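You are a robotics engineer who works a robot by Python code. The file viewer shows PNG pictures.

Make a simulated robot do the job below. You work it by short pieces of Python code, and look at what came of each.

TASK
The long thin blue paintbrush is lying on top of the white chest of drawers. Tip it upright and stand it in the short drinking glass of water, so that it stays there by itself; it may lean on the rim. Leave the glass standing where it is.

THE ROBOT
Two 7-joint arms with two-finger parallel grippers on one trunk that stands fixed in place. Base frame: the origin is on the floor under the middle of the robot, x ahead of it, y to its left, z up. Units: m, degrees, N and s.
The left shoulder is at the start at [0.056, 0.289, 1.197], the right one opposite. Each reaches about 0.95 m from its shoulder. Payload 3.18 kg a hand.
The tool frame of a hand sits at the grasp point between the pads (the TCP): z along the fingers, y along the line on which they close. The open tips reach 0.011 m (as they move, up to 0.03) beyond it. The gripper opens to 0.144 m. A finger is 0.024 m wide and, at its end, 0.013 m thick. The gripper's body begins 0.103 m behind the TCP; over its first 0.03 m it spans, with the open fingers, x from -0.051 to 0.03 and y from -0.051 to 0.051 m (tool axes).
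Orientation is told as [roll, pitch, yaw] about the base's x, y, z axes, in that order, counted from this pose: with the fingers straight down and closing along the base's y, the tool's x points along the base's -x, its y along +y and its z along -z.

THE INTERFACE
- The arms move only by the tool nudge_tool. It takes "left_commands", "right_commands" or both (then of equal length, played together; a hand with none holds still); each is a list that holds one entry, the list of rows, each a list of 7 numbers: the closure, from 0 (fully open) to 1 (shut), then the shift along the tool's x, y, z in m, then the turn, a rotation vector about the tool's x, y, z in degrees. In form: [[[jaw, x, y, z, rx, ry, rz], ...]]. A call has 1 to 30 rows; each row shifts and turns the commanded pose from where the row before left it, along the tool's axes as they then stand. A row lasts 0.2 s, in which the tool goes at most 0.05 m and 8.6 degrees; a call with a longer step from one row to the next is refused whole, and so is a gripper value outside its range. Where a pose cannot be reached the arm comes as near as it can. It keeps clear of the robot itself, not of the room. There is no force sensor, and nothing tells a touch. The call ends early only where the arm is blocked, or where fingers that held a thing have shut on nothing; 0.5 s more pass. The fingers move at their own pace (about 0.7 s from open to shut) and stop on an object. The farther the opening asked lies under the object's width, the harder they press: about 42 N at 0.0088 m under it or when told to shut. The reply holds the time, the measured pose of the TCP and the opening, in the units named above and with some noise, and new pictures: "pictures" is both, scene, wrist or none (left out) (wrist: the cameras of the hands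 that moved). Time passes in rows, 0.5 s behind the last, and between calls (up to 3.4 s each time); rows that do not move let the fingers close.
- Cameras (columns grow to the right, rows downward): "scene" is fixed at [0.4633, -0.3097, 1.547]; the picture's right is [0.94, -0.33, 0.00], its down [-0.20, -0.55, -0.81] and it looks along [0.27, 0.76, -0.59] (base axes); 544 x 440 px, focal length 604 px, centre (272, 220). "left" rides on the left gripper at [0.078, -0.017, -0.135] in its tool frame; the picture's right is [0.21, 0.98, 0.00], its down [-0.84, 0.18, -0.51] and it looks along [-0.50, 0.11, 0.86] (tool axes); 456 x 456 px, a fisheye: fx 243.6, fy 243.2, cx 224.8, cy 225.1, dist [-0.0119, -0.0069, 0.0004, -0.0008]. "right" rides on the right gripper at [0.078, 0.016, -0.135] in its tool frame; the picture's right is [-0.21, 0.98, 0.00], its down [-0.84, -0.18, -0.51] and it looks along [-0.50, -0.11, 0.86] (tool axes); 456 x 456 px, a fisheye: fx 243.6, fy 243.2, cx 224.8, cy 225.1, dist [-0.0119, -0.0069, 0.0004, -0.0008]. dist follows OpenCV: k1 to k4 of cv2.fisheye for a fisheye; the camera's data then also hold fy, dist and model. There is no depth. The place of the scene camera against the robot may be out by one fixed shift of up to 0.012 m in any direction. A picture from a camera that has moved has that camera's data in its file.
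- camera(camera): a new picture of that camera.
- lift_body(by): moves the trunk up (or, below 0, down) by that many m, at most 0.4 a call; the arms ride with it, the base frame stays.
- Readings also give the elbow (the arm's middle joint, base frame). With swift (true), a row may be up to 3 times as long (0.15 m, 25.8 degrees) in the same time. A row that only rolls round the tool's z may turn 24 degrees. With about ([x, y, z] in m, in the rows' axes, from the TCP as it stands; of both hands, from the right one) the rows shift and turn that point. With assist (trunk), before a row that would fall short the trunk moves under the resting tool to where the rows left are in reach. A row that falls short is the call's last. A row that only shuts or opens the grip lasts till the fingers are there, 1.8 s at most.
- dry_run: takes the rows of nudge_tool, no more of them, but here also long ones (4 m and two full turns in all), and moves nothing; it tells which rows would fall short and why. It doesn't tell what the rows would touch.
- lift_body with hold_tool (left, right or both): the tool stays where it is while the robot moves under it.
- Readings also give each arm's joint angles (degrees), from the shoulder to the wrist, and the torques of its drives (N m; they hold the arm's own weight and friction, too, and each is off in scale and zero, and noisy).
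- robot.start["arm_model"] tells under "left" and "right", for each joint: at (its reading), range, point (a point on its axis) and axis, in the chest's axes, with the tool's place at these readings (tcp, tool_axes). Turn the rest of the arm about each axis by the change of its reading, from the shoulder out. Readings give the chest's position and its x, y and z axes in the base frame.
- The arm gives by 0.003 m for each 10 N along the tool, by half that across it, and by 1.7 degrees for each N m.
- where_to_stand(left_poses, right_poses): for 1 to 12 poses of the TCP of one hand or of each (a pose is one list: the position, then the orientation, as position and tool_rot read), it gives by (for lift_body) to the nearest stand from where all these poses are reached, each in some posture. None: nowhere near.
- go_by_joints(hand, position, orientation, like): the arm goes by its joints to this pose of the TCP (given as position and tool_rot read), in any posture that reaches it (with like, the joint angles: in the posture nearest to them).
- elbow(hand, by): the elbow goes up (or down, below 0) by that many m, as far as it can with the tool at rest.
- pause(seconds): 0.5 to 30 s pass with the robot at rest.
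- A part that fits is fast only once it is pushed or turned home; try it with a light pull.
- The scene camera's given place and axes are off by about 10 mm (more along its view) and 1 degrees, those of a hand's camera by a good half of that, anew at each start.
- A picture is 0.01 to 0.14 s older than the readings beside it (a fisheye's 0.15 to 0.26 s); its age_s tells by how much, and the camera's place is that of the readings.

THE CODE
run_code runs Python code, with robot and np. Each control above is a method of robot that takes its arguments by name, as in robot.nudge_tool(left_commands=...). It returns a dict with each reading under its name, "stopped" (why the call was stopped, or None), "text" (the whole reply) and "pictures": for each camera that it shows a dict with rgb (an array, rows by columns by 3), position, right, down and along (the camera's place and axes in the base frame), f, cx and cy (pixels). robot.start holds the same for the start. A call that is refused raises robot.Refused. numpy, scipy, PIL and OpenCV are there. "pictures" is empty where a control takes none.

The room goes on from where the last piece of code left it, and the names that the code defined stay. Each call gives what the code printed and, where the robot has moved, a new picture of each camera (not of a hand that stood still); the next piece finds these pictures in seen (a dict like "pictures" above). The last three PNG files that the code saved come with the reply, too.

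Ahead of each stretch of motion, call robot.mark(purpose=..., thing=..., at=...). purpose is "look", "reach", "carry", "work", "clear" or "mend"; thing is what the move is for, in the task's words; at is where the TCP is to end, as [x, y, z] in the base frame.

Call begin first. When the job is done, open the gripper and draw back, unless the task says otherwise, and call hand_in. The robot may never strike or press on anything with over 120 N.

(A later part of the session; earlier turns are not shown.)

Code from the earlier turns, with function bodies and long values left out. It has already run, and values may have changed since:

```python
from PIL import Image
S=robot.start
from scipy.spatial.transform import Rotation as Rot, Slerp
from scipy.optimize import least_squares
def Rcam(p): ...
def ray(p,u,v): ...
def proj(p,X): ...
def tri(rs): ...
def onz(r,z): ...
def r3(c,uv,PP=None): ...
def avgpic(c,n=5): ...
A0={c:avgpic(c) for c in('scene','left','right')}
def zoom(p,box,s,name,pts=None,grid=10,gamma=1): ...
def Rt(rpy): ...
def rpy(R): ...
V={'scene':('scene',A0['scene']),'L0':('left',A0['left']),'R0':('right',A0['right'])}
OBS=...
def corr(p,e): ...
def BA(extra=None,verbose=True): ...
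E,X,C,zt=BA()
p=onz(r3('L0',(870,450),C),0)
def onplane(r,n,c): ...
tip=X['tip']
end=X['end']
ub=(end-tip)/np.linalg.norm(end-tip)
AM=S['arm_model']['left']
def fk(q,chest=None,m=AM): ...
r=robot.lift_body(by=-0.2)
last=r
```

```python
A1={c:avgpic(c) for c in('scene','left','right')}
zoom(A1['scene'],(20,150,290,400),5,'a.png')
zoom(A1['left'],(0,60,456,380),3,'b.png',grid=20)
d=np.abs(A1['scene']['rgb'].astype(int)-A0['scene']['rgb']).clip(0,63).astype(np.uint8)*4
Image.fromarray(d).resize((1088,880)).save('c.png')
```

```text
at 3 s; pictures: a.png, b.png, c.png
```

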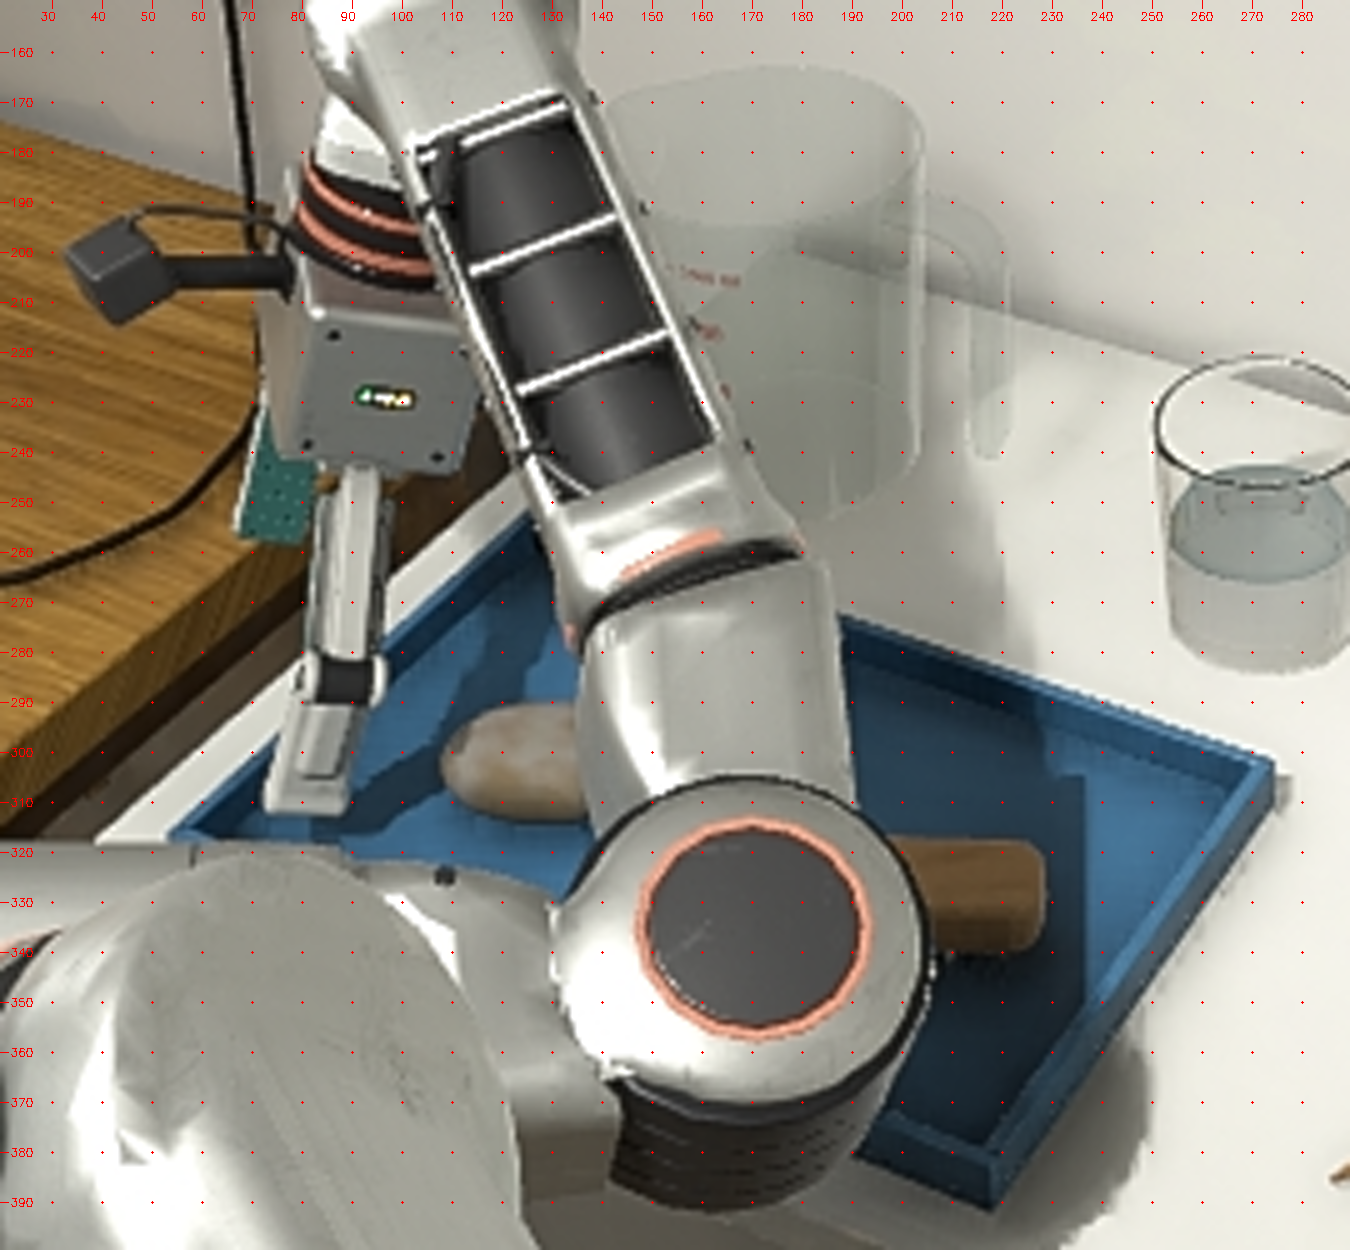

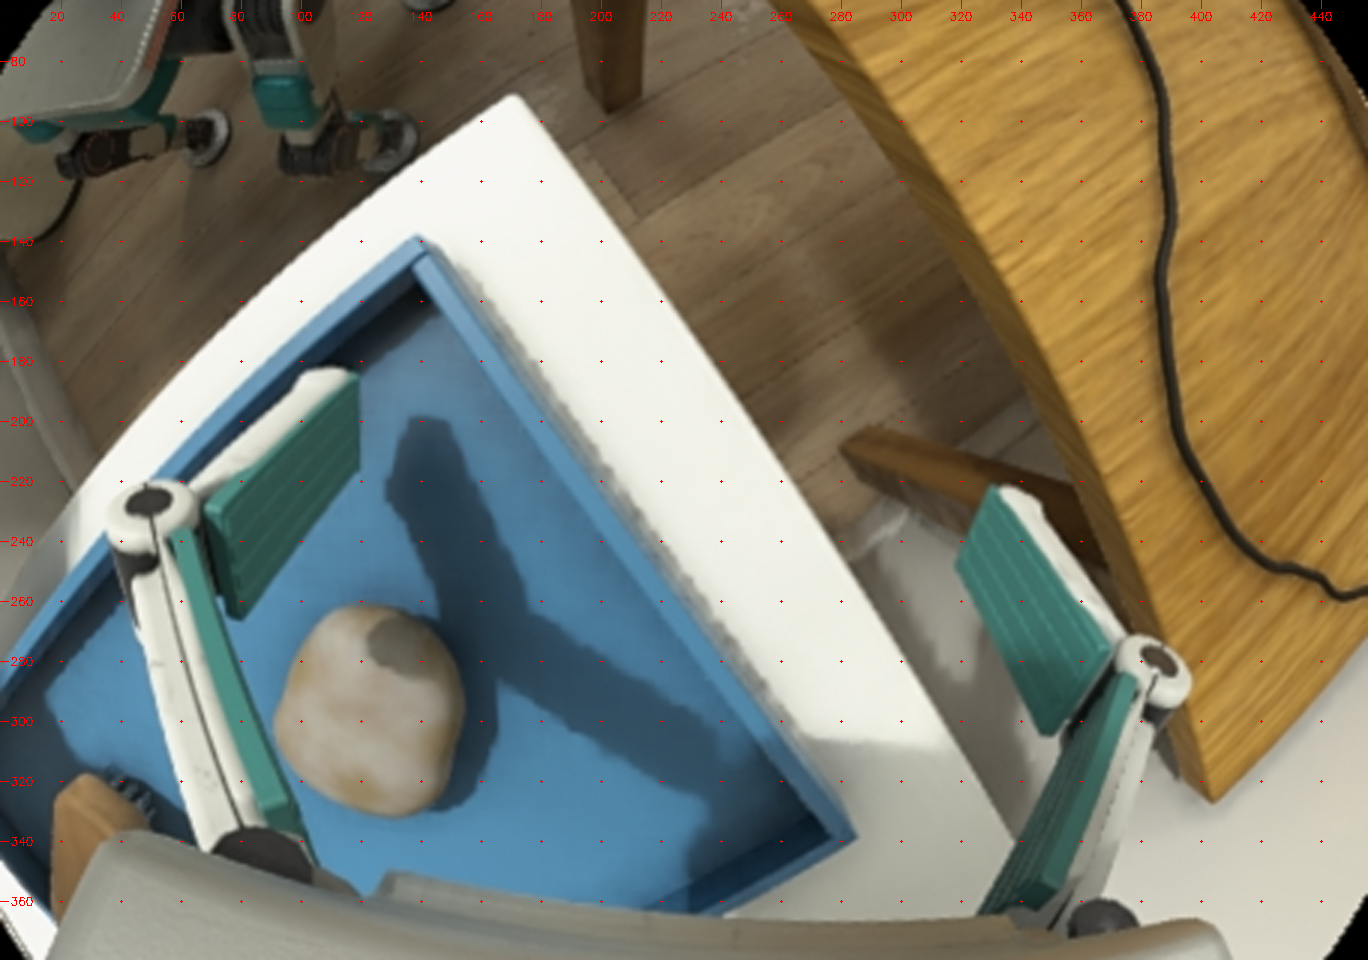

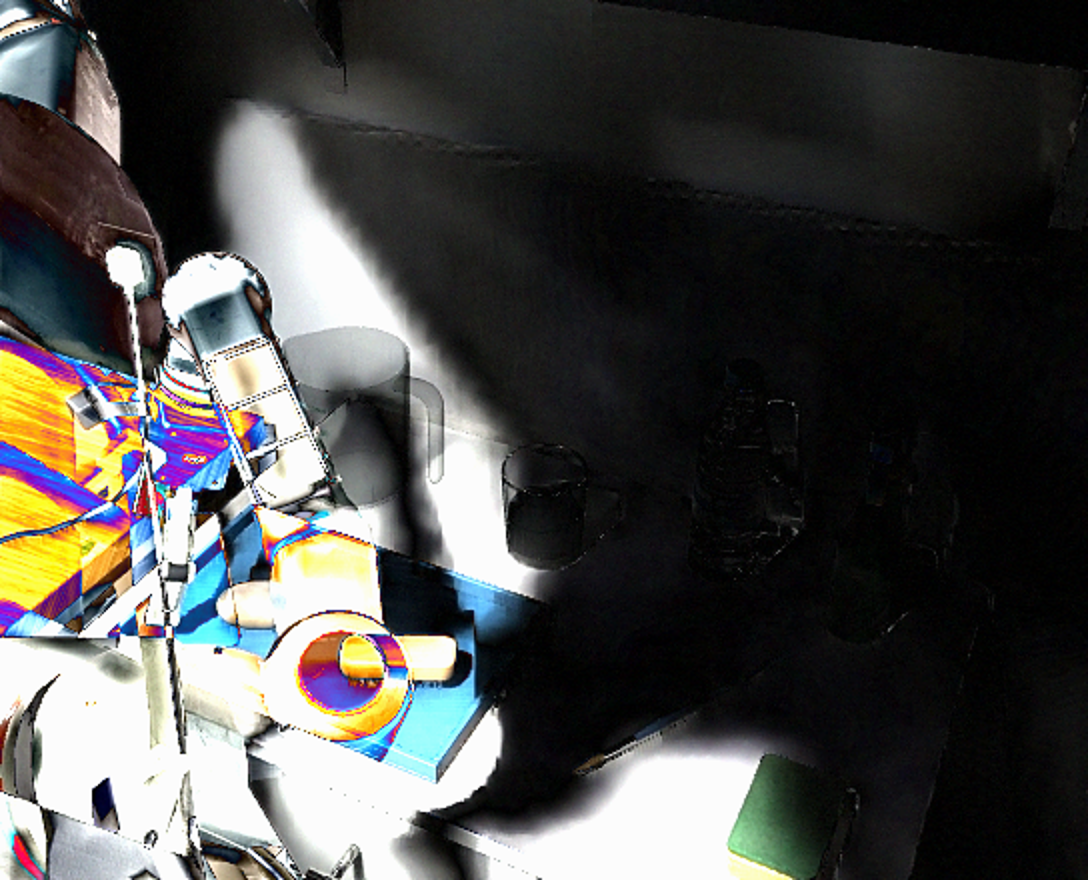

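```python
V['L1']=('left',A1['left'])
OBS['chestFL']['L1']=(171.5,90.0);OBS['trayFL']['L1']=(138.8,137.6);OBS['trayBL']['L1']=(285.3,339);OBS['table']['L1']=(404,327);OBS['stone']['L1']=(123,296)
OBS['trayFL']['scene']=(53,316.5);OBS['trayFL']['R0']=(432,95.2)
# nominal camera in the tool
T0=(np.array(S['left_position']),Rt(S['left_tool_rot']));T1=(np.array(last['left_position']),Rt(last['left_tool_rot']))
for T,p in((T0,A0['left']),(T1,A1['left'])):
    print(T[1].T@(p['position']-T[0]),(T[1].T@Rcam(p)).T)
camT=dict(A1['left']);camT['position']=(T1[1].T@(A1['left']['position']-T1[0])+T0[1].T@(A0['left']['position']-T0[0]))/2
camT['right'],camT['down'],camT['along']=((T1[1].T@Rcam(A1['left'])+T0[1].T@Rcam(A0['left']))/2).T
def toolpose(p):
    R=Rcam(p)@Rcam(camT).T; return p['position']-R@camT['position'],R
T1=toolpose(A1['left'])
FT=[((.012,.072,.011),(331,221.5)),((-.012,.072,.011),(318,248.5)),((.012,-.072,.011),(119,185)),((-.012,-.072,.011),(119.5,216))]
FS=[((.012,.072,.011),(67.5,257.5)),((-.012,.072,.011),(81.5,258)),((.012,-.082,.011),(72.5,311.8)),((-.012,-.082,.011),(89,312.5))]
def extra(E,X,C,zt):
    ct=corr(camT,E['left']);r=[]
    for p,uv in FT: r+=list((proj(ct,p)-uv)/1.2)
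    for p,uv in FS: r+=list((proj(C['scene'],T1[0]+T1[1]@p)-uv)/1.2)
    return r
E,X,C,zt=BA(extra);print(np.array(extra(E,X,C,zt)).reshape(-1,2)*1.2)
```

```text
[ 0.0781 -0.0163 -0.134 ] [[ 0.2104  0.9776 -0.0006]
 [-0.8423  0.1809 -0.5078]
 [-0.4963  0.1073  0.8615]]
[ 0.0792 -0.0155 -0.1373] [[ 0.209   0.9779 -0.0011]
 [-0.8412  0.1792 -0.5102]
 [-0.4987  0.1076  0.8601]]
cost 20.11826227303124 ztop [0.7947 0.8161] [0.0019 0.0015]
scene [0.0069 0.0013 0.0061] [ 0.5061 -0.0779 -0.5189]
left [ 0.001  -0.0016  0.0086] [-0.0822 -0.8871  0.682 ]
right [-0.001  0.     0.008] [-0.6691 -0.6326 -0.0236]
tip [0.6952 0.2592 0.8002] [0.0023 0.0026 0.0026] {'scene': [0.2, -0.1], 'R0': [-0.1, -0.4]}
end [0.9108 0.3191 0.797 ] [0.0031 0.0029 0.0022] {'scene': [-0.2, 0.1], 'R0': [0.2, 0.6], 'L0': [-0.1, 0.0]}
junc [0.7545 0.2759 0.7993] [0.0024 0.0026 0.0021] {'scene': [0.1, 0.0], 'R0': [0.0, -0.1]}
trayBL [0.5101 0.6497 0.8159] [0.0011 0.0011 0.0015] {'scene': [-0.2, -0.2], 'L0': [0.0, 0.2], 'L1': [-0.1, -0.0]}
trayBR [0.7353 0.4248 0.8162] [0.002  0.0021 0.0016] {'scene': [0.1, -0.1], 'L0': [0.0, -0.3]}
trayFL [0.3691 0.5093 0.8163] [0.0007 0.0007 0.0014] {'R0': [0.3, 0.6], 'L0': [-1.1, 0.6], 'L1': [0.4, -0.5], 'scene': [0.4, 0.4]}
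chestFL [0.3236 0.5197 0.7948] [0.0009 0.0008 0.0018] {'R0': [-0.3, 0.1], 'L0': [0.1, 0.2], 'L1': [0.0, -0.1]}
chestBL [0.6385 0.8353 0.7947] [0.0021 0.0027 0.002 ] {'scene': [0.2, -0.4], 'L0': [-0.1, -0.6]}
rim [0.7642 0.524  0.8865] [0.0021 0.0021 0.002 ] {'scene': [-0.2, 0.2], 'R0': [0.1, 0.0], 'L0': [-0.2, 0.2]}
water [0.7641 0.5238 0.8395] [0.0021 0.0021 0.0022] {'scene': [0.0, 0.1], 'L0': [0.3, 0.3]}
table [0.5493 0.9075 0.7422] [0.0021 0.0036 0.003 ] {'scene': [-0.0, 0.2], 'L0': [0.0, 0.1], 'L1': [0.1, 0.1]}
stone [0.4932 0.509  0.8116] [0.0015 0.001  0.0024] {'L0': [0.5, -1.1], 'R0': [-0.5, -0.5], 'L1': [-0.2, 0.6]}
[[-1.3391  0.4054]
 [-0.7469  0.8056]
 [ 0.6784 -0.7141]
 [ 0.5019  0.138 ]
 [-0.3747 -0.5307]
 [-1.205   0.0958]
 [ 0.7729 -0.3442]
 [-1.094  -0.3719]]
at 3 s; pictures: none, as the robot has not moved
```

```python
from scipy.interpolate import PchipInterpolator, CubicSpline
def rows_from(T,poses,jaws):
    p,R=T;rows=[]
    for (p2,R2),j in zip(poses,jaws):
        rows.append([float(j)]+[float(v) for v in R.T@(p2-p)]+[float(v) for v in Rot.from_matrix(R.T@R2).as_rotvec(degrees=True)]);p,R=p2,R2
    return rows
def bez(Ps,t):
    Ps=[np.array(p,float) for p in Ps]
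    while len(Ps)>1: Ps=[(1-t)*a+t*b for a,b in zip(Ps,Ps[1:])]
    return Ps[0]
def slerp(Ra,Rb,t): return Ra@Rot.from_rotvec(Rot.from_matrix(Ra.T@Rb).as_rotvec()*t).as_matrix()
ss=lambda t:(lambda u:u*u*(3-2*u))(np.clip(t,0,1))
rr=[robot.camera(camera='left') for i in range(5)]
print(rr[0].keys());print(np.array([np.r_[toolpose(r['pictures']['left'])[0],rpy(toolpose(r['pictures']['left'])[1])] for r in rr]))
tip=X['tip'];end=X['end'];ub=(end-tip)/np.linalg.norm(end-tip);yaw=np.degrees(np.arctan2(ub[1],ub[0]))
g=tip+.138*ub;print(g,yaw)
Tc=T1
pre=np.array([g[0]-.004,g[1],0.868]);Rg=Rt([0,0,yaw])
n=20
ts=[(0.5*ss(i/n)+0.5*i/n) for i in range(1,n+1)]
poses=[(bez([Tc[0],Tc[0]+[.015,-.005,.085],[.60,.39,.92],pre+[-.05,.02,.04],pre],t),slerp(Tc[1],Rg,ss(t))) for t in ts]
jaws=[0.72*ss((t-.2)/.5) for t in ts]
rows=rows_from(Tc,poses,jaws)
for (p,R),row in zip(poses,rows):print(p,rpy(R),round(row[0],2),np.linalg.norm(row[1:4]).round(3))
d=robot.dry_run(left_commands=[rows]);print(d)
```

```text
dict_keys(['stopped', 'text', 'taken', 'pictures'])
[[ 0.4182  0.5782  0.8362 -0.1833 20.725  -0.0417]
 [ 0.4182  0.5782  0.8362 -0.1833 20.725  -0.0417]
 [ 0.4182  0.5782  0.8362 -0.1833 20.725  -0.0417]
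 [ 0.4182  0.5782  0.8362 -0.1833 20.725  -0.0417]
 [ 0.4182  0.5782  0.8362 -0.1833 20.725  -0.0417]]
[0.8282 0.2961 0.7982] 15.547123763517371
[0.4206 0.5767 0.8455] [-0.1756 20.6754 -0.0019] 0.0 0.01
[0.4256 0.5728 0.8559] [-0.146  20.4829  0.1524] 0.0 0.012
[0.4339 0.5655 0.8666] [-0.0872 20.0875  0.4683] 0.0 0.015
[0.4463 0.5543 0.8769] [ 0.0034 19.442   0.9808] 0.0 0.02
[0.4631 0.539  0.8863] [ 0.1217 18.5189  1.7074] 0.0 0.025
[0.4844 0.5201 0.8942] [ 0.2567 17.3132  2.6463] 0.03 0.03
[0.5099 0.498  0.9006] [ 0.3919 15.8439  3.7766] 0.1 0.034
[0.539  0.4738 0.9051] [ 0.5093 14.1531  5.0611] 0.2 0.038
[0.5709 0.4485 0.9078] [ 0.5922 12.3024  6.4512] 0.33 0.041
[0.6045 0.4232 0.9088] [ 0.6295 10.3678  7.8906] 0.47 0.042
[0.6385 0.3991 0.9082] [0.6174 8.4329 9.3208] 0.59 0.042
[0.6719 0.3768 0.9062] [ 0.5604  6.5813 10.6844] 0.68 0.04
[0.7034 0.3572 0.903 ] [ 0.4697  4.8891 11.9295] 0.72 0.037
[0.7321 0.3406 0.8989] [ 0.3609  3.4181 13.0133] 0.72 0.033
[0.7572 0.327  0.894 ] [ 0.2508  2.2105 13.9053] 0.72 0.029
[0.7784 0.3164 0.8886] [ 0.1537  1.2857 14.5905] 0.72 0.024
[0.7954 0.3084 0.8831] [ 0.0791  0.639  15.0711] 0.72 0.02
[0.8085 0.3026 0.8776] [ 0.0307  0.2426 15.3662] 0.72 0.015
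[0.8178 0.2987 0.8724] [ 0.0063  0.0497 15.51  ] 0.72 0.011
[0.8242 0.2961 0.868 ] [ 0.      0.     15.5471] 0.72 0.008
{'stopped': None, 'text': "left hand would fall short: row 4, 5, 6, 7, 8, 9, 10, 11, 12, 13, 14, 15, 16, 18, 19, 20 (row 4: the arm would meet the robot's body; short by 0.009 m and 0.0 degrees; another posture of the arm reaches the last pose; with assist the robot looks for a place from which the rows are in reach)", 'left hand would fall short': "row 4, 5, 6, 7, 8, 9, 10, 11, 12, 13, 14, 15, 16, 18, 19, 20 (row 4: the arm would meet the robot's body; short by 0.009 m and 0.0 degrees; another posture of the arm reaches the last pose; with assist the robot looks for a place from which the rows are in reach)", 'pictures': {}}
at 3 s; pictures: scene
```

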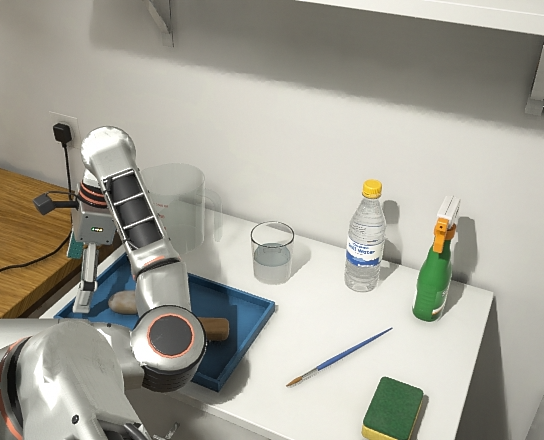

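```python
def chest_of(r): return np.array(r['chest position']),np.array(r['chest axes']).T
CH=chest_of(last);qc=np.array(last['left_joint angles'])
print(fk(qc,CH)[0],fk(qc,CH)[2])
lo,hi=np.array(AM['range']).T
def swivel(pts):
    s,e,w=pts[1],pts[3],pts[5];a=(w-s)/np.linalg.norm(w-s);up=np.array([0,0,1.])-a*a[2];up/=np.linalg.norm(up);l=np.cross(up,a)
    return np.degrees(np.arctan2((e-s)@l,(e-s)@up))
def ik(T,sw,q0):
    def f(q):
        p,R,pts=fk(q,CH)
        return np.r_[(p-T[0])*1000,Rot.from_matrix(T[1].T@R).as_rotvec(degrees=True)*5,(swivel(pts)-sw+180)%360-180]
    s=least_squares(f,q0);return s.x,s.cost
print(swivel(fk(qc,CH)[2]))
Tg=(np.array([g[0],g[1],.826]),Rg);Tp=(np.array([.80,.535,.92]),Rt([0,-60,18]))
for nm,T,qs in(('now',Tc,qc),('row5',poses[4],qc),('row10',poses[9],qc),('pre',poses[-1],[130,-10,60,40,20,120,0]),('grasp',Tg,[130,-10,60,40,20,120,0]),('place',Tp,[130,-10,60,90,20,60,0])):
    q=np.array(qs,float);print(nm)
    for sw in range(-110,100,20):
        q,c=ik(T,sw,q);print('  ',sw,q.round(0),round(c,2),fk(q,CH)[2][3].round(3),'' if np.all((q>lo)&(q<hi)) else 'LIMIT')
```

```text
[0.4184 0.579  0.8355] [[0.1653 0.2162 0.9859]
 [0.1653 0.2892 0.9859]
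 [0.2718 0.276  0.9653]
 [0.5259 0.2736 0.9291]
 [0.5407 0.3755 0.9733]
 [0.5068 0.5795 1.0705]
 [0.4874 0.5794 1.0191]]
-113.14179995544447
now
   -110 [116.  -8.  68. 109.  17. 138.  20.] 0.0 [0.527 0.267 0.943] 
   -90 [131. -12.  83. 109.  23. 113.  43.] 0.0 [0.525 0.244 1.032] 
   -70 [147. -12.  99. 109.  20.  94.  62.] 0.0 [0.501 0.245 1.122] 
   -50 [162.  -7. 114. 109.  11.  80.  80.] 0.0 [0.46  0.271 1.201] 
   -30 [176.   1. 127. 109.  -4.  71. 100.] 0.0 [0.406 0.318 1.26 ] LIMIT
   -10 [187.  11. 138. 109. -24.  69. 121.] 0.0 [0.345 0.381 1.291] LIMIT
   10 [197.  24. 148. 109. -46.  74. 137.] 0.0 [0.285 0.451 1.291] LIMIT
   30 [206.  38. 155. 109. -66.  86. 148.] 0.0 [0.233 0.522 1.26 ] LIMIT
   50 [214.  52. 162. 109. -86. 102. 153.] 0.0 [0.196 0.583 1.201] LIMIT
   70 [ 222.   67.  168.  109. -108.  124.  150.] 0.0 [0.177 0.628 1.122] LIMIT
   90 [ 236.   83.  167.  109. -140.  155.  134.] 0.0 [0.18  0.651 1.032] LIMIT
row5
   -110 [120. -12.  63. 105.   4. 151.  18.] 0.0 [0.527 0.238 0.976] 
   -90 [135. -17.  80. 105.  14. 123.  45.] 0.0 [0.514 0.211 1.061] 
   -70 [152. -17.  98. 105.  13. 105.  66.] 0.0 [0.484 0.209 1.146] 
   -50 [167. -13. 115. 105.   6.  91.  85.] 0.0 [0.44  0.234 1.22 ] 
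   -30 [180.  -5. 130. 105.  -7.  82. 104.] 0.0 [0.388 0.282 1.276] LIMIT
   -10 [190.   6. 143. 105. -24.  79. 122.] 0.0 [0.334 0.347 1.305] LIMIT
   10 [199.  19. 154. 105. -43.  83. 138.] 0.0 [0.284 0.422 1.305] LIMIT
   30 [205.  34. 164. 105. -63.  92. 150.] 0.0 [0.244 0.497 1.276] LIMIT
   50 [208.  49. 174. 105. -82. 107. 155.] 0.0 [0.22  0.564 1.22 ] LIMIT
   70 [ 208.   64.  188.  105. -104.  127.  154.] 0.0 [0.214 0.614 1.146] LIMIT
   90 [ 190.   78.  218.  105. -136.  158.  139.] 0.0 [0.227 0.641 1.061] LIMIT
row10
   -110 [126. -25.  65.  92. -13. 180.  25.] 1.51 [0.506 0.159 1.008] LIMIT
   -90 [139. -29.  84.  92. -62. 223.  -9.] 0.0 [0.487 0.142 1.077] LIMIT
   -70 [155. -27. 106.  92. -87. 244. -14.] 0.0 [0.459 0.148 1.151] LIMIT
   -50 [ 169.  -21.  126.   92. -108.  260.  -12.] 0.0 [0.427 0.181 1.217] LIMIT
   -30 [ 179.  -11.  144.   92. -129.  271.   -4.] 0.0 [0.394 0.235 1.265] LIMIT
   -10 [ 185.    1.  159.   92. -149.  276.    9.] 0.0 [0.366 0.305 1.291] LIMIT
   10 [ 189.   14.  173.   92. -167.  275.   25.] 0.0 [0.344 0.381 1.291] LIMIT
   30 [ 189.   28.  187.   92. -182.  269.   42.] 0.0 [0.332 0.456 1.265] LIMIT
   50 [ 184.   41.  204.   92. -192.  257.   60.] 0.0 [0.331 0.519 1.217] LIMIT
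   70 [ 172.   52.  228.   92. -196.  240.   78.] 0.0 [0.341 0.564 1.151] LIMIT
   90 [ 150.   59.  260.   92. -193.  217.  100.] 0.0 [0.362 0.584 1.077] LIMIT
pre
   -110 [ 132.  -10. -110.  -24.  157.  227.   52.] 0.0 [0.517 0.197 1.021] LIMIT
   -90 [136. -11. -90. -24. 132. 234.  47.] 0.0 [0.51  0.19  1.055] LIMIT
   -70 [140. -10. -70. -24. 109. 240.  44.] 0.0 [0.503 0.196 1.09 ] LIMIT
   -50 [143.  -8. -50. -24.  87. 246.  43.] 0.0 [0.497 0.214 1.12 ] LIMIT
   -30 [145.  -5. -30. -24.  65. 250.  45.] 0.0 [0.492 0.241 1.142] LIMIT
   -10 [147.  -1. -10. -24.  45. 252.  48.] 0.0 [0.489 0.275 1.154] LIMIT
   10 [147.   3.  10. -24.  25. 252.  52.] 0.0 [0.489 0.31  1.154] LIMIT
   30 [146.   6.  29. -24.   6. 250.  57.] 0.0 [0.491 0.344 1.142] LIMIT
   50 [143.   9.  49. -24. -11. 246.  62.] 0.0 [0.495 0.371 1.12 ] LIMIT
   70 [140.  11.  69. -24. -27. 240.  67.] 0.0 [0.501 0.389 1.09 ] LIMIT
   90 [136.  12.  90. -24. -43. 234.  72.] 0.0 [0.508 0.395 1.055] LIMIT
grasp
   -110 [ 128.  -11. -110.  -25.  153.  232.   48.] 0.0 [0.517 0.192 0.997] LIMIT
   -90 [132. -12. -90. -25. 130. 239.  43.] 0.0 [0.512 0.185 1.033] LIMIT
   -70 [136. -11. -70. -25. 106. 246.  40.] 0.0 [0.507 0.192 1.07 ] LIMIT
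   -50 [140.  -9. -50. -25.  84. 252.  40.] 0.0 [0.503 0.21  1.102] LIMIT
   -30 [143.  -5. -30. -25.  63. 256.  41.] 0.0 [0.499 0.239 1.126] LIMIT
   -10 [144.  -2. -10. -25.  42. 258.  44.] 0.0 [0.497 0.274 1.138] LIMIT
   10 [144.   3.  10. -25.  22. 258.  49.] 0.0 [0.497 0.311 1.138] LIMIT
   30 [143.   7.  29. -25.   3. 256.  54.] 0.0 [0.498 0.346 1.126] LIMIT
   50 [140.  10.  49. -25. -15. 252.  60.] 0.0 [0.501 0.375 1.102] LIMIT
   70 [136.  12.  69. -25. -31. 246.  65.] 0.0 [0.505 0.394 1.07 ] LIMIT
   90 [132.  13.  90. -25. -47. 239.  70.] 0.0 [0.51  0.4   1.033] LIMIT
place
   -110 [113. -25.  67. 107.  -6. 267. -29.] 0.0 [0.504 0.164 0.93 ] LIMIT
   -90 [129. -28.  87. 107. -18. 280. -48.] 0.0 [0.499 0.145 1.018] LIMIT
   -70 [147. -26. 107. 107. -28. 294. -67.] 0.0 [0.483 0.155 1.107] LIMIT
   -50 [162. -19. 126. 107. -34. 309. -86.] 0.0 [0.456 0.193 1.185] LIMIT
   -30 [ 173.   -9.  142.  107.  -34.  323. -109.] 0.0 [0.422 0.255 1.243] LIMIT
   -10 [ 181.    5.  155.  107.  -21.  334. -142.] 0.0 [0.386 0.332 1.274] LIMIT
   10 [ 187.   19.  166.  107.   12.  338. -191.] 0.0 [0.351 0.416 1.274] LIMIT
   30 [ 189.   34.  178.  107.   42.  331. -231.] 0.0 [0.321 0.496 1.243] LIMIT
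   50 [ 187.   50.  192.  107.   56.  318. -253.] 0.0 [0.301 0.563 1.185] LIMIT
   70 [ 176.   64.  214.  107.   62.  304. -266.] 0.0 [0.293 0.609 1.107] LIMIT
   90 [ 140.   73.  260.  107.   64.  289. -276.] 0.0 [0.298 0.628 1.018] LIMIT
at 3 s; pictures: none, as the robot has not moved
```

```python
def dry(T,poses,jaw=0):
    return robot.dry_run(left_commands=[rows_from(T,poses,[jaw]*len(poses))])['text'][:260]
for nm,dv in dict(up=[0,0,.01],fwd=[.01,0,0],right=[0,-.01,0],left=[0,.01,0]).items():
    print(nm,dry(Tc,[(Tc[0]+np.array(dv)*i,Tc[1]) for i in range(1,11)]))
w=Tc[0]-.251*Tc[1][:,2]
for nm,rv in dict(rollp=[2,0,0],rollm=[-2,0,0],pitchm=[0,-3,0]).items():
    ps=[]
    for i in range(1,11):
        R=Rot.from_rotvec(np.array(rv)*i,degrees=True).as_matrix()@Tc[1];ps.append((w+.251*R[:,2],R))
    print(nm,dry(Tc,ps))
```

```text
up every row is in reach
fwd every row is in reach
right left hand would fall short: row 6, 7, 8, 9, 10 (row 6: the arm would meet the robot's body; short by 0.009 m and 0.0 degrees; another posture of the arm reaches the last pose; with assist the robot looks for a place from which the rows are in reach)
left every row is in reach
rollp every row is in reach
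rollm left hand would fall short: row 4, 5, 6, 7, 8, 9, 10 (row 4: the arm would meet the robot's body; short by 0.006 m and 2.0 degrees; another posture of the arm reaches the last pose; with assist the robot looks for a place from which the rows are in reach)
pitchm every row is in reach
at 3 s; pictures: scene
```

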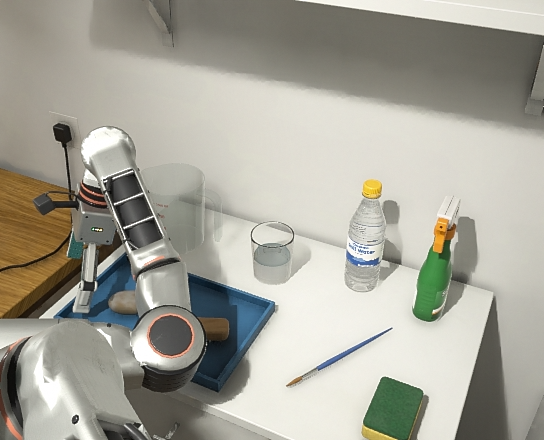

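```python
robot.mark(purpose="reach",thing="long thin blue paintbrush",at=[0.828,0.296,0.826])
r=robot.elbow(hand='left',by=0.28);print(r['text']);last=r
CH=chest_of(last)
Tc=(np.array(r['left_position']),Rt(r['left_tool_rot']))
print(dry(Tc,poses))
```

```text
time_s: 3.6
left_position: [0.4176, 0.5778, 0.8345]
left_tool_rot: [-0.1, 20.7, 0.0]
left_opening: 0.1439
left_joint angles: [113.2, -6.9, 65.6, 109.4, 15.3, 142.9, 15.9]
left_joint torques: [20.41, 0.19, -10.1, -0.7, -0.55, -0.46, -0.03]
left_elbow: [0.5266, 0.2735, 0.9302]
left hand out of reach, approached as far as the arm can: row 1
right_position: [0.4193, 0.0134, 0.9417]
right_tool_rot: [0.2, 0.1, 0.0]
right_opening: 0.1435
right_joint angles: [151.9, 9.3, -79.6, 111.9, -96.1, 113.0, -111.2]
right_joint torques: [15.22, 3.06, 9.62, -4.34, 0.14, 0.16, 0.02]
right_elbow: [0.4845, -0.3173, 1.163]
trunk travel left (down, up): [-0.077, 0.292]
chest position: [0.1485, 0.0005, 0.9972]
chest axes: [[0.8274, 0.0, -0.5616], [0.0, 1.0, -0.0001], [0.5616, 0.0, 0.8274]]
left hand would fall short: row 4, 5, 6, 7, 8, 9, 10, 11, 12, 13, 14, 15, 16, 17, 20 (row 4: the arm would meet the robot's body; short by 0.009 m and 0.0 degrees; another posture of the arm reaches the last pose; with assist the robot looks for a place from w
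at 4 s; pictures: scene
```

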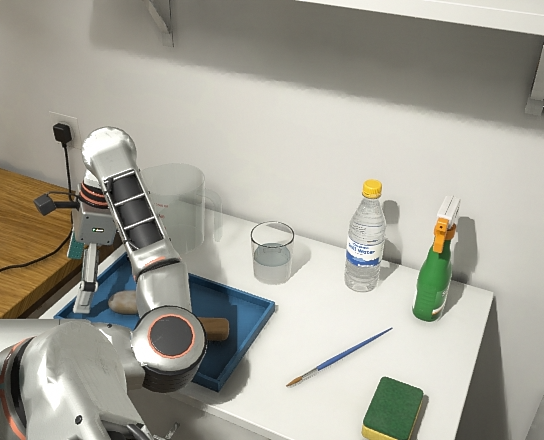

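```python
def jac(q):
    p,R,_=fk(q,CH);J=np.zeros((6,7))
    for i in range(7):
        d=np.array(q,float);d[i]+=.01;p2,R2,_=fk(d,CH);J[:3,i]=(p2-p)/.01;J[3:,i]=Rot.from_matrix(R2@R.T).as_rotvec()/.01
    return p,R,J
def track(q,poses,show=True):
    q=np.array(q,float);out=[]
    for k,(pt,Rtg) in enumerate(poses):
        for it in range(30):
            p,R,J=jac(q);e=np.r_[pt-p,Rot.from_matrix(Rtg@R.T).as_rotvec()]
            if np.linalg.norm(e)<1e-4:break
            dq=np.linalg.pinv(J)@e;q+=dq*min(1,3/np.abs(dq).max())
        pts=fk(q,CH)[2];out.append(q.copy())
        if show:print('  ',k+1,q.round(0),'elb',pts[3].round(3),'sw',round(swivel(pts)),'tcp',pt.round(3),rpy(Rtg).round(0),'' if np.linalg.norm(e)<1e-3 else 'FAIL')
    return out
qc=np.array(last['left_joint angles'])
print('path');track(qc,poses[:5])
for nm,dv in dict(up=[0,0,.02],fwd=[.02,0,0],right=[0,-.012,0]).items():
    print(nm);track(qc,[(Tc[0]+np.array(dv)*i,Tc[1]) for i in range(1,6)])
for nm,rv in dict(rollm=[-2,0,0],pitchm=[0,-6,0]).items():
    ps=[]
    for i in range(1,6):
        R=Rot.from_rotvec(np.array(rv)*i,degrees=True).as_matrix()@Tc[1];ps.append((w+.251*R[:,2],R))
    print(nm);track(qc,ps)
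```

```text
path
   1 [115.  -7.  65. 109.  14. 143.  16.] elb [0.527 0.272 0.939] sw -112 tcp [0.421 0.577 0.845] [-0. 21. -0.] 
   2 [116.  -8.  65. 108.  12. 143.  17.] elb [0.528 0.268 0.949] sw -111 tcp [0.426 0.573 0.856] [-0. 20.  0.] 
   3 [118.  -9.  65. 107.  10. 144.  18.] elb [0.528 0.26  0.961] sw -110 tcp [0.434 0.565 0.867] [-0. 20.  0.] 
   4 [120. -11.  65. 106.   8. 146.  19.] elb [0.528 0.249 0.972] sw -109 tcp [0.446 0.554 0.877] [ 0. 19.  1.] 
   5 [122. -13.  65. 105.   6. 148.  21.] elb [0.526 0.234 0.984] sw -108 tcp [0.463 0.539 0.886] [ 0. 19.  2.] 
up
   1 [116.  -7.  65. 109.  13. 142.  16.] elb [0.528 0.273 0.947] sw -112 tcp [0.418 0.578 0.854] [-0. 21.  0.] 
   2 [119.  -7.  65. 108.  10. 142.  16.] elb [0.529 0.274 0.965] sw -110 tcp [0.418 0.578 0.874] [-0. 21.  0.] 
   3 [122.  -7.  64. 106.   8. 142.  16.] elb [0.53  0.275 0.984] sw -109 tcp [0.418 0.578 0.895] [-0. 21.  0.] 
   4 [125.  -7.  64. 105.   5. 142.  16.] elb [0.53  0.275 1.003] sw -107 tcp [0.418 0.578 0.914] [-0. 21.  0.] 
   5 [128.  -7.  64. 103.   2. 142.  16.] elb [0.528 0.275 1.022] sw -106 tcp [0.418 0.578 0.934] [-0. 21.  0.] 
fwd
   1 [113.  -7.  66. 106.  15. 145.  18.] elb [0.526 0.271 0.931] sw -113 tcp [0.438 0.578 0.834] [-0. 21.  0.] 
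   2 [114.  -7.  66. 103.  14. 147.  20.] elb [0.526 0.27  0.934] sw -113 tcp [0.458 0.578 0.834] [-0. 21.  0.] 
   3 [114.  -7.  66.  99.  13. 148.  22.] elb [0.527 0.27  0.937] sw -113 tcp [0.478 0.578 0.834] [-0. 21.  0.] 
   4 [115.  -7.  66.  95.  13. 150.  24.] elb [0.527 0.272 0.94 ] sw -113 tcp [0.498 0.578 0.834] [-0. 21.  0.] 
   5 [116.  -7.  66.  91.  12. 152.  26.] elb [0.528 0.275 0.944] sw -113 tcp [0.518 0.578 0.834] [-0. 21.  0.] 
right
   1 [113.  -9.  65. 111.  15. 143.  16.] elb [0.525 0.26  0.928] sw -113 tcp [0.418 0.566 0.834] [-0. 21.  0.] 
   2 [113. -11.  65. 113.  14. 143.  16.] elb [0.523 0.248 0.928] sw -113 tcp [0.418 0.554 0.834] [-0. 21.  0.] 
   3 [113. -13.  65. 114.  13. 143.  16.] elb [0.522 0.236 0.928] sw -113 tcp [0.418 0.542 0.834] [-0. 21.  0.] 
   4 [113. -15.  65. 116.  12. 143.  17.] elb [0.52  0.224 0.928] sw -112 tcp [0.418 0.53  0.834] [-0. 21.  0.] 
   5 [113. -17.  64. 117.  12. 143.  17.] elb [0.517 0.212 0.928] sw -112 tcp [0.418 0.518 0.834] [-0. 21.  0.] 
rollm
   1 [115.  -8.  67. 109.  13. 143.  16.] elb [0.527 0.269 0.938] sw -111 tcp [0.418 0.57  0.836] [-2. 21. -1.] 
   2 [116.  -8.  69. 109.  12. 143.  15.] elb [0.528 0.265 0.948] sw -109 tcp [0.418 0.562 0.837] [-4. 21. -2.] 
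   3 [118.  -9.  70. 109.  10. 144.  15.] elb [0.528 0.262 0.957] sw -107 tcp [0.418 0.554 0.837] [-7. 21. -2.] 
   4 [120.  -9.  72. 109.   8. 144.  14.] elb [0.529 0.259 0.966] sw -105 tcp [0.418 0.546 0.838] [-9. 20. -3.] 
   5 [121. -10.  73. 109.   7. 144.  14.] elb [0.529 0.256 0.976] sw -102 tcp [0.418 0.538 0.84 ] [-11.  20.  -4.] 
pitchm
   1 [114.  -7.  66. 109.  19. 146.  16.] elb [0.526 0.272 0.932] sw -113 tcp [0.443 0.578 0.828] [-0. 15. -0.] 
   2 [114.  -7.  66. 109.  23. 148.  17.] elb [0.526 0.271 0.934] sw -112 tcp [0.469 0.578 0.823] [-0.  9.  0.] 
   3 [114.  -7.  66. 109.  27. 151.  17.] elb [0.526 0.271 0.934] sw -112 tcp [0.495 0.578 0.82 ] [-0.  3.  0.] 
   4 [114.  -7.  66. 109.  31. 154.  17.] elb [0.526 0.271 0.934] sw -112 tcp [0.521 0.578 0.82 ] [-0. -3.  0.] 
   5 [114.  -7.  66. 109.  36. 156.  18.] elb [0.526 0.272 0.932] sw -112 tcp [0.548 0.578 0.823] [-0. -9.  0.]
at 4 s; pictures: none, as the robot has not moved
```

```python
rng=np.random.default_rng(0)
def allik(T,sw,n=14):
    sols=[]
    for i in range(n):
        q0=np.r_[135,25,-95,60,rng.uniform(-150,150,3)]
        q,c=ik(T,sw,q0);q=(q+180)%360-180
        if c<.01 and q[3]>10 and q[0]>0 and abs(q[1])<90 and not any(np.abs(q-s).max()<2 for s in sols): sols.append(q)
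    return sols
Tpre=(np.array([.78,.285,.93]),Rt([0,-3,yaw]))
for nm,T in(('pre',Tpre),('grasp',Tg),('place',Tp)):
    for sw in(70,90,110):
        for q in allik(T,sw,7): print(nm,sw,q.round(0),fk(q,CH)[2][3].round(3),'' if np.all((q>lo)&(q<hi)) else 'LIMIT')
```

```text
pre 70 [ 153.   27. -112.   62.  151. -114.   84.] [0.467 0.429 1.138] 
pre 70 [ 153.   27. -112.   62. -103.  114. -171.] [0.467 0.429 1.138] 
pre 90 [ 142.   29.  -90.   62. -129.  130. -178.] [0.483 0.438 1.088] LIMIT
pre 90 [ 142.   29.  -90.   62.  144. -130.   96.] [0.483 0.438 1.088] 
pre 110 [ 131.   27.  -67.   62.  143. -151.  111.] [0.499 0.428 1.038] 
pre 110 [ 131.   27.  -67.   62. -162.  151.  167.] [0.499 0.428 1.038] 
grasp 70 [ 140.   21. -112.   46.  146. -109.   72.] [0.505 0.393 1.07 ] 
grasp 70 [ 140.   21. -112.   46. -103.  108. -178.] [0.505 0.393 1.07 ] LIMIT
grasp 90 [ 132.   23.  -90.   46. -128.  120.  178.] [0.51  0.4   1.033] LIMIT
grasp 90 [ 132.   23.  -90.   46.  134. -120.   80.] [0.51  0.4   1.033] 
grasp 110 [ 124.   21.  -69.   46.  124. -133.   87.] [0.515 0.393 0.997] 
grasp 110 [ 124.   21.  -69.   46. -154.  133.  169.] [0.515 0.393 0.997] 
place 70 [ 176.   64. -146.  107.   62.  -56.   94.] [0.293 0.609 1.107] LIMIT
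place 70 [ 176.   64. -146.  107. -148.   56. -116.] [0.293 0.609 1.107] LIMIT
place 90 [ 140.   73. -100.  107.   64.  -71.   84.] [0.297 0.628 1.018] 
place 90 [ 140.   73. -100.  107. -155.   71. -135.] [0.297 0.628 1.018] 
place 110 [  95.   68.  -44.  107. -166.   84. -153.] [0.314 0.618 0.93 ] LIMIT
place 110 [ 95.  68. -44. 107.  63. -84.  76.] [0.314 0.618 0.93 ]
at 4 s; pictures: none, as the robot has not moved
```

```python
for nm,T in(('pre',Tpre),('grasp',Tg),('grasp-3',(Tg[0],Rt([0,-3,yaw]))),('place',Tp),('place yaw0',(Tp[0],Rt([0,-60,0]))),('place yaw35',(Tp[0],Rt([0,-60,35])))):
    q=np.array([140,21,-112,46,-103,108,-178.]) if nm[:2]!='pl' else np.array([140,73,-100,107,-155,71,-135.])
    for sw in(100,90,80,70,60,50,40):
        q,c=ik(T,sw,q);print(nm,sw,q.round(0),fk(q,CH)[2][3].round(3),'' if np.all((q>lo)&(q<hi)) else 'LIMIT')
qa=np.array([128,-7,64,103,2,142,16.])
for qb in ([158,25,-123,62,-91,108,-166],):
    qb=np.array(qb,float);pa=fk(qa,CH)[0];pb=fk(qb,CH)[0]
    for t in np.linspace(0,1,11):
        p,R,pts=fk(qa+(qb-qa)*t,CH);u=(pb-pa)/np.linalg.norm(pb-pa)
        print(p.round(3),rpy(R).round(0),'wrist',pts[5].round(2),'elb',pts[3].round(2),np.linalg.norm(np.cross(p-pa,u)).round(3))
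```

```text
pre 100 [ 136.   28.  -78.   62. -144.  139. -184.] [0.491 0.435 1.063] LIMIT
pre 90 [ 142.   29.  -90.   62. -129.  130. -178.] [0.483 0.438 1.088] LIMIT
pre 80 [ 148.   28. -101.   62. -116.  121. -173.] [0.475 0.435 1.113] LIMIT
pre 70 [ 153.   27. -112.   62. -103.  114. -171.] [0.467 0.429 1.138] 
pre 60 [ 158.   25. -123.   62.  -92.  107. -170.] [0.459 0.418 1.161] 
pre 50 [ 162.   22. -133.   62.  -80.  101. -171.] [0.452 0.402 1.181] 
pre 40 [ 165.   18. -143.   62.  -69.   96. -172.] [0.446 0.384 1.199] LIMIT
grasp 100 [ 128.   22.  -79.   46. -141.  126. -186.] [0.512 0.398 1.015] LIMIT
grasp 90 [ 132.   23.  -90.   46. -128.  120. -182.] [0.51  0.4   1.033] LIMIT
grasp 80 [ 136.   22. -101.   46. -115.  114. -179.] [0.507 0.398 1.052] LIMIT
grasp 70 [ 140.   21. -112.   46. -103.  108. -178.] [0.505 0.393 1.07 ] LIMIT
grasp 60 [ 143.   19. -122.   46.  -92.  103. -177.] [0.503 0.385 1.087] LIMIT
grasp 50 [ 147.   17. -132.   46.  -80.   99. -177.] [0.501 0.375 1.102] LIMIT
grasp 40 [ 149.   14. -142.   46.  -69.   95. -178.] [0.499 0.361 1.115] LIMIT
grasp-3 100 [ 128.   25.  -79.   52. -140.  123. -181.] [0.507 0.414 1.012] LIMIT
grasp-3 90 [ 132.   25.  -90.   52. -127.  117. -177.] [0.504 0.416 1.033] LIMIT
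grasp-3 80 [ 137.   25. -101.   52. -115.  110. -174.] [0.501 0.414 1.055] LIMIT
grasp-3 70 [ 141.   24. -112.   52. -103.  104. -172.] [0.498 0.408 1.076] 
grasp-3 60 [ 145.   22. -123.   52.  -91.   98. -171.] [0.496 0.399 1.095] 
grasp-3 50 [ 149.   19. -133.   52.  -80.   93. -172.] [0.493 0.387 1.113] 
grasp-3 40 [ 152.   16. -143.   52.  -69.   89. -173.] [0.491 0.371 1.128] LIMIT
place 100 [ 114.   72.  -69.  107. -160.   78. -144.] [0.304 0.627 0.973] 
place 90 [ 140.   73. -100.  107. -155.   71. -135.] [0.297 0.628 1.018] 
place 80 [ 162.   70. -127.  107. -151.   63. -125.] [0.294 0.622 1.063] 
place 70 [ 176.   64. -146.  107. -148.   56. -116.] [0.293 0.609 1.107] LIMIT
place 60 [ 183.   57. -159.  107. -146.   49. -106.] [0.296 0.589 1.148] LIMIT
place 50 [ 187.   50. -168.  107. -145.   42.  -95.] [0.301 0.563 1.185] LIMIT
place 40 [ 189.   42. -176.  107. -147.   35.  -82.] [0.31  0.532 1.217] LIMIT
place yaw0 100 [ 111.   78.  -65.  102. -133.   56. -163.] [0.269 0.639 0.975] 
place yaw0 90 [ 148.   78. -108.  102. -129.   48. -155.] [0.263 0.64  1.018] 
place yaw0 80 [ 174.   74. -140.  102. -125.   39. -147.] [0.26  0.634 1.062] LIMIT
place yaw0 70 [ 186.   68. -158.  102. -122.   30. -138.] [0.262 0.621 1.104] LIMIT
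place yaw0 60 [ 191.   60. -169.  102. -123.   22. -127.] [0.267 0.603 1.143] LIMIT
place yaw0 50 [ 192.   53. -177.  102. -130.   14. -108.] [0.276 0.579 1.179] LIMIT
place yaw0 40 [ 192.   45. -184.  102. -162.    8.  -67.] [0.288 0.55  1.21 ] LIMIT
place yaw35 100 [ 118.   64.  -72.  105. -179.  102. -139.] [0.353 0.602 0.974] LIMIT
place yaw35 90 [ 135.   65.  -94.  105. -171.   95. -130.] [0.347 0.604 1.018] LIMIT
place yaw35 80 [ 152.   63. -116.  105. -164.   89. -120.] [0.343 0.599 1.063] LIMIT
place yaw35 70 [ 164.   58. -133.  105. -158.   81. -111.] [0.34  0.586 1.106] 
place yaw35 60 [ 173.   52. -147.  105. -152.   74. -103.] [0.34  0.567 1.146] LIMIT
place yaw35 50 [ 178.   46. -157.  105. -147.   66.  -94.] [0.342 0.541 1.183] LIMIT
place yaw35 40 [ 182.   38. -166.  105. -142.   58.  -85.] [0.347 0.509 1.214] LIMIT
[0.42  0.576 0.935] [-0. 21. -1.] wrist [0.51 0.58 1.17] elb [0.53 0.27 1.02] 0.0
[0.366 0.584 1.076] [ 9. 32. -8.] wrist [0.49 0.53 1.29] elb [0.52 0.29 1.05] 0.143
[0.306 0.533 1.205] [13. 46. -9.] wrist [0.47 0.45 1.37] elb [0.52 0.3  1.08] 0.289
[0.258 0.429 1.301] [11. 59. -6.] wrist [0.46 0.36 1.43] elb [0.51 0.31 1.1 ] 0.425
[0.241 0.291 1.348] [ 3. 67. -4.] wrist [0.47 0.26 1.45] elb [0.51 0.32 1.11] 0.531
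[0.269 0.147 1.34 ] [-11.  68.  -3.] wrist [0.5  0.18 1.43] elb [0.5  0.33 1.13] 0.589
[0.346 0.033 1.281] [-21.  61.   2.] wrist [0.55 0.13 1.39] elb [0.49 0.34 1.14] 0.581
[ 0.459 -0.02   1.188] [-24.  48.  11.] wrist [0.61 0.11 1.34] elb [0.49 0.36 1.15] 0.504
[0.588 0.007 1.084] [-22.  31.  18.] wrist [0.67 0.13 1.28] elb [0.48 0.38 1.15] 0.365
[0.702 0.113 0.992] [-15.  13.  22.] wrist [0.73 0.19 1.23] elb [0.47 0.4  1.16] 0.187
[0.774 0.283 0.932] [-1. -2. 20.] wrist [0.77 0.28 1.18] elb [0.46 0.42 1.16] 0.0
at 4 s; pictures: none, as the robot has not moved
```

```python
Tpre=(np.array([g[0]-.012,g[1]-.003,.875]),Rt([0,0,yaw]))
for nm,T in(('pre',Tpre),('grasp',Tg),('place',Tp),('place yaw0',(np.array([.80,.524,.92]),Rt([0,-60,0]))),('place yaw45',(np.array([.79,.55,.92]),Rt([0,-60,45]))),('place yaw70',(np.array([.777,.56,.92]),Rt([0,-60,70]))),('place yaw90',(np.array([.764,.562,.92]),Rt([0,-60,90])))):
    q=np.array([115,0,0,50,60,130,20.]) if nm[:2]!='pl' else np.array([85,20,0,100,100,90,30.])
    res={}
    for seq in((-180,-165,-150,-135,-120),(-180,-200,-220,-240,-260)):
        if -180 in res:q=res[-180][0]
        for sw in seq:
            q,c=ik(T,sw,q);res[sw]=(q,c)
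    for sw in sorted(res):
        q,c=res[sw];print(nm,sw,q.round(0),round(c,1),fk(q,CH)[2][3].round(3),'' if np.all((q>lo)&(q<hi)) else 'LIMIT')
```

```text
pre -260 [134.  13. 100. -27. -49. 229.  77.] 0.0 [0.508 0.402 1.04 ] LIMIT
pre -240 [130.  12. 121. -27. -63. 220.  82.] 0.0 [0.516 0.388 1.004] LIMIT
pre -220 [126.   9. 141. -27. -77. 212.  85.] 0.0 [0.523 0.363 0.975] LIMIT
pre -200 [124.   5. 160. -27. -92. 205.  86.] 0.0 [0.527 0.33  0.956] LIMIT
pre -180 [ 123.    0.  180.  -27. -112.  203.   83.] 0.0 [0.529 0.291 0.95 ] LIMIT
pre -165 [ 124.   -3.  195.  -27. -130.  204.   78.] 0.0 [0.528 0.262 0.953] LIMIT
pre -150 [ 125.   -6.  209.  -27. -149.  208.   71.] 0.0 [0.526 0.235 0.964] LIMIT
pre -135 [ 127.   -9.  224.  -27. -169.  214.   63.] 0.0 [0.522 0.212 0.982] LIMIT
pre -120 [ 130.  -11.  239.  -27. -190.  220.   56.] 0.0 [0.517 0.194 1.004] LIMIT
grasp -260 [130.  13. 100. -25. -55. 236.  71.] 0.0 [0.513 0.398 1.015] LIMIT
grasp -240 [126.  11. 121. -25. -70. 229.  75.] 0.0 [0.517 0.385 0.98 ] LIMIT
grasp -220 [123.   8. 141. -25. -86. 222.  76.] 0.0 [0.522 0.362 0.952] LIMIT
grasp -200 [ 121.    5.  160.  -25. -103.  218.   76.] 0.0 [0.524 0.329 0.934] LIMIT
grasp -180 [ 120.    1.  180.  -25. -123.  216.   72.] 0.0 [0.526 0.293 0.928] LIMIT
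grasp -165 [ 120.   -3.  195.  -25. -139.  217.   68.] 0.0 [0.525 0.265 0.931] LIMIT
grasp -150 [ 121.   -5.  209.  -25. -157.  220.   62.] 0.0 [0.524 0.239 0.942] LIMIT
grasp -135 [ 123.   -8.  224.  -25. -176.  224.   57.] 0.0 [0.522 0.217 0.959] LIMIT
grasp -120 [ 126.  -10.  239.  -25. -194.  229.   51.] 0.0 [0.519 0.2   0.98 ] LIMIT
place -260 [114.  72. -69. 107.  64. 282.  80.] 0.0 [0.304 0.627 0.973] LIMIT
place -240 [ 85.  62. -28. 107.  62. 269.  71.] 0.0 [0.326 0.602 0.889] LIMIT
place -220 [ 76.  47.  -9. 107.  58. 258.  62.] 0.0 [0.357 0.552 0.819] LIMIT
place -200 [ 76.  31.   4. 107.  52. 250.  50.] 0.0 [0.393 0.481 0.774] LIMIT
place -180 [ 79.  16.  16. 107.  42. 245.  36.] 0.0 [0.429 0.399 0.759] LIMIT
place -165 [ 83.   5.  25. 107.  33. 246.  23.] 0.0 [0.454 0.336 0.768] LIMIT
place -150 [ 88.  -5.  34. 107.  22. 249.   9.] 0.0 [0.475 0.277 0.794] LIMIT
place -135 [ 96. -14.  45. 107.  11. 254.  -5.] 0.0 [0.491 0.225 0.835] LIMIT
place -120 [105. -21.  57. 107.   1. 261. -20.] 0.0 [0.501 0.184 0.889] LIMIT
place yaw0 -260 [111.  77. -65. 104. 225.  57. 199.] 0.0 [0.273 0.638 0.974] LIMIT
place yaw0 -240 [ 78.  66. -21. 104. 214.  74. 183.] 0.0 [0.297 0.617 0.892] LIMIT
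place yaw0 -220 [ 72.  51.  -3. 104. 200.  90. 166.] 0.0 [0.332 0.571 0.824] LIMIT
place yaw0 -200 [ 74.  36.  10. 104. 184. 104. 148.] 0.0 [0.374 0.507 0.78 ] LIMIT
place yaw0 -180 [ 78.  21.  21. 104. 167. 116. 128.] 0.0 [0.419 0.432 0.765] LIMIT
place yaw0 -165 [ 83.  11.  29. 104. 153. 122. 113.] 0.0 [0.45  0.374 0.774] 
place yaw0 -150 [ 89.   2.  38. 104. 140. 126.  98.] 0.0 [0.478 0.319 0.799] 
place yaw0 -135 [ 97.  -7.  48. 104. 129. 125.  86.] 0.0 [0.499 0.27  0.839] 
place yaw0 -120 [107. -13.  60. 104. 121. 121.  77.] 0.0 [0.513 0.232 0.892] 
place yaw45 -260 [118.  61. -73. 103. 172. 114. 220.] 0.0 [0.37  0.591 0.975] LIMIT
place yaw45 -240 [ 96.  52. -41. 103. 153. 124. 200.] 0.0 [0.387 0.564 0.893] LIMIT
place yaw45 -220 [ 85.  39. -20. 103. 136. 128. 181.] 0.0 [0.407 0.511 0.826] LIMIT
place yaw45 -200 [ 81.  25.  -4. 103. 122. 125. 166.] 0.0 [0.429 0.438 0.782] 
place yaw45 -180 [ 82.  10.   9. 103. 114. 116. 156.] 0.0 [0.45  0.354 0.767] 
place yaw45 -165 [ 84.  -1.  18. 103. 109. 107. 151.] 0.0 [0.464 0.29  0.776] 
place yaw45 -150 [ 89. -12.  29. 103. 106.  96. 146.] 0.0 [0.474 0.23  0.801] 
place yaw45 -135 [ 96. -21.  41. 103. 104.  85. 143.] 0.0 [0.481 0.177 0.841] 
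place yaw45 -120 [105. -29.  54. 103. 103.  72. 139.] 0.0 [0.484 0.137 0.893] LIMIT
place yaw70 -260 [121.  49. -76.  89. 145. 148. 209.] 0.0 [0.429 0.542 0.979] LIMIT
place yaw70 -240 [104.  42. -49.  89. 116. 158. 185.] 0.0 [0.44  0.517 0.907] LIMIT
place yaw70 -220 [ 94.  32. -28.  89.  99. 154. 173.] 0.0 [0.452 0.468 0.849] LIMIT
place yaw70 -200 [ 89.  19. -11.  89.  91. 140. 170.] 0.0 [0.465 0.403 0.811] 
place yaw70 -180 [ 88.   6.   4.  89.  86. 123. 171.] 0.0 [0.476 0.328 0.797] 
place yaw70 -165 [ 90.  -4.  15.  89.  82. 110. 172.] 0.0 [0.482 0.271 0.805] 
place yaw70 -150 [ 93. -14.  27.  89.  79.  96. 174.] 0.0 [0.486 0.217 0.827] LIMIT
place yaw70 -135 [ 99. -22.  40.  89.  74.  82. 177.] 0.0 [0.488 0.171 0.862] LIMIT
place yaw70 -120 [107. -29.  55.  89.  69.  69. 181.] 0.0 [0.487 0.136 0.908] LIMIT
place yaw90 -260 [128.  39. -87.  71. 123. 180. 191.] 37.8 [0.465 0.496 1.01 ] LIMIT
place yaw90 -240 [102.  26. -33.  69.  67. 180. 160.] 333.5 [0.485 0.433 0.885] LIMIT
place yaw90 -220 [ 99.  22. -25.  71.  57. 180. 154.] 43.7 [0.487 0.414 0.866] LIMIT
place yaw90 -200 [ 97.  16. -14.  72.  66. 158. 168.] 0.0 [0.491 0.381 0.85 ] 
place yaw90 -180 [ 95.   5.   3.  72.  65. 135. 179.] 0.0 [0.498 0.32  0.839] LIMIT
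place yaw90 -165 [ 97.  -4.  15.  72.  62. 121. 185.] 0.0 [0.502 0.274 0.845] LIMIT
place yaw90 -150 [100. -12.  28.  72.  57. 108. 191.] 0.0 [0.504 0.231 0.863] LIMIT
place yaw90 -135 [105. -18.  41.  72.  50.  96. 197.] 0.0 [0.505 0.193 0.891] LIMIT
place yaw90 -120 [112. -24.  56.  72.  42.  84. 204.] 0.0 [0.504 0.165 0.928] LIMIT
at 4 s; pictures: none, as the robot has not moved
```

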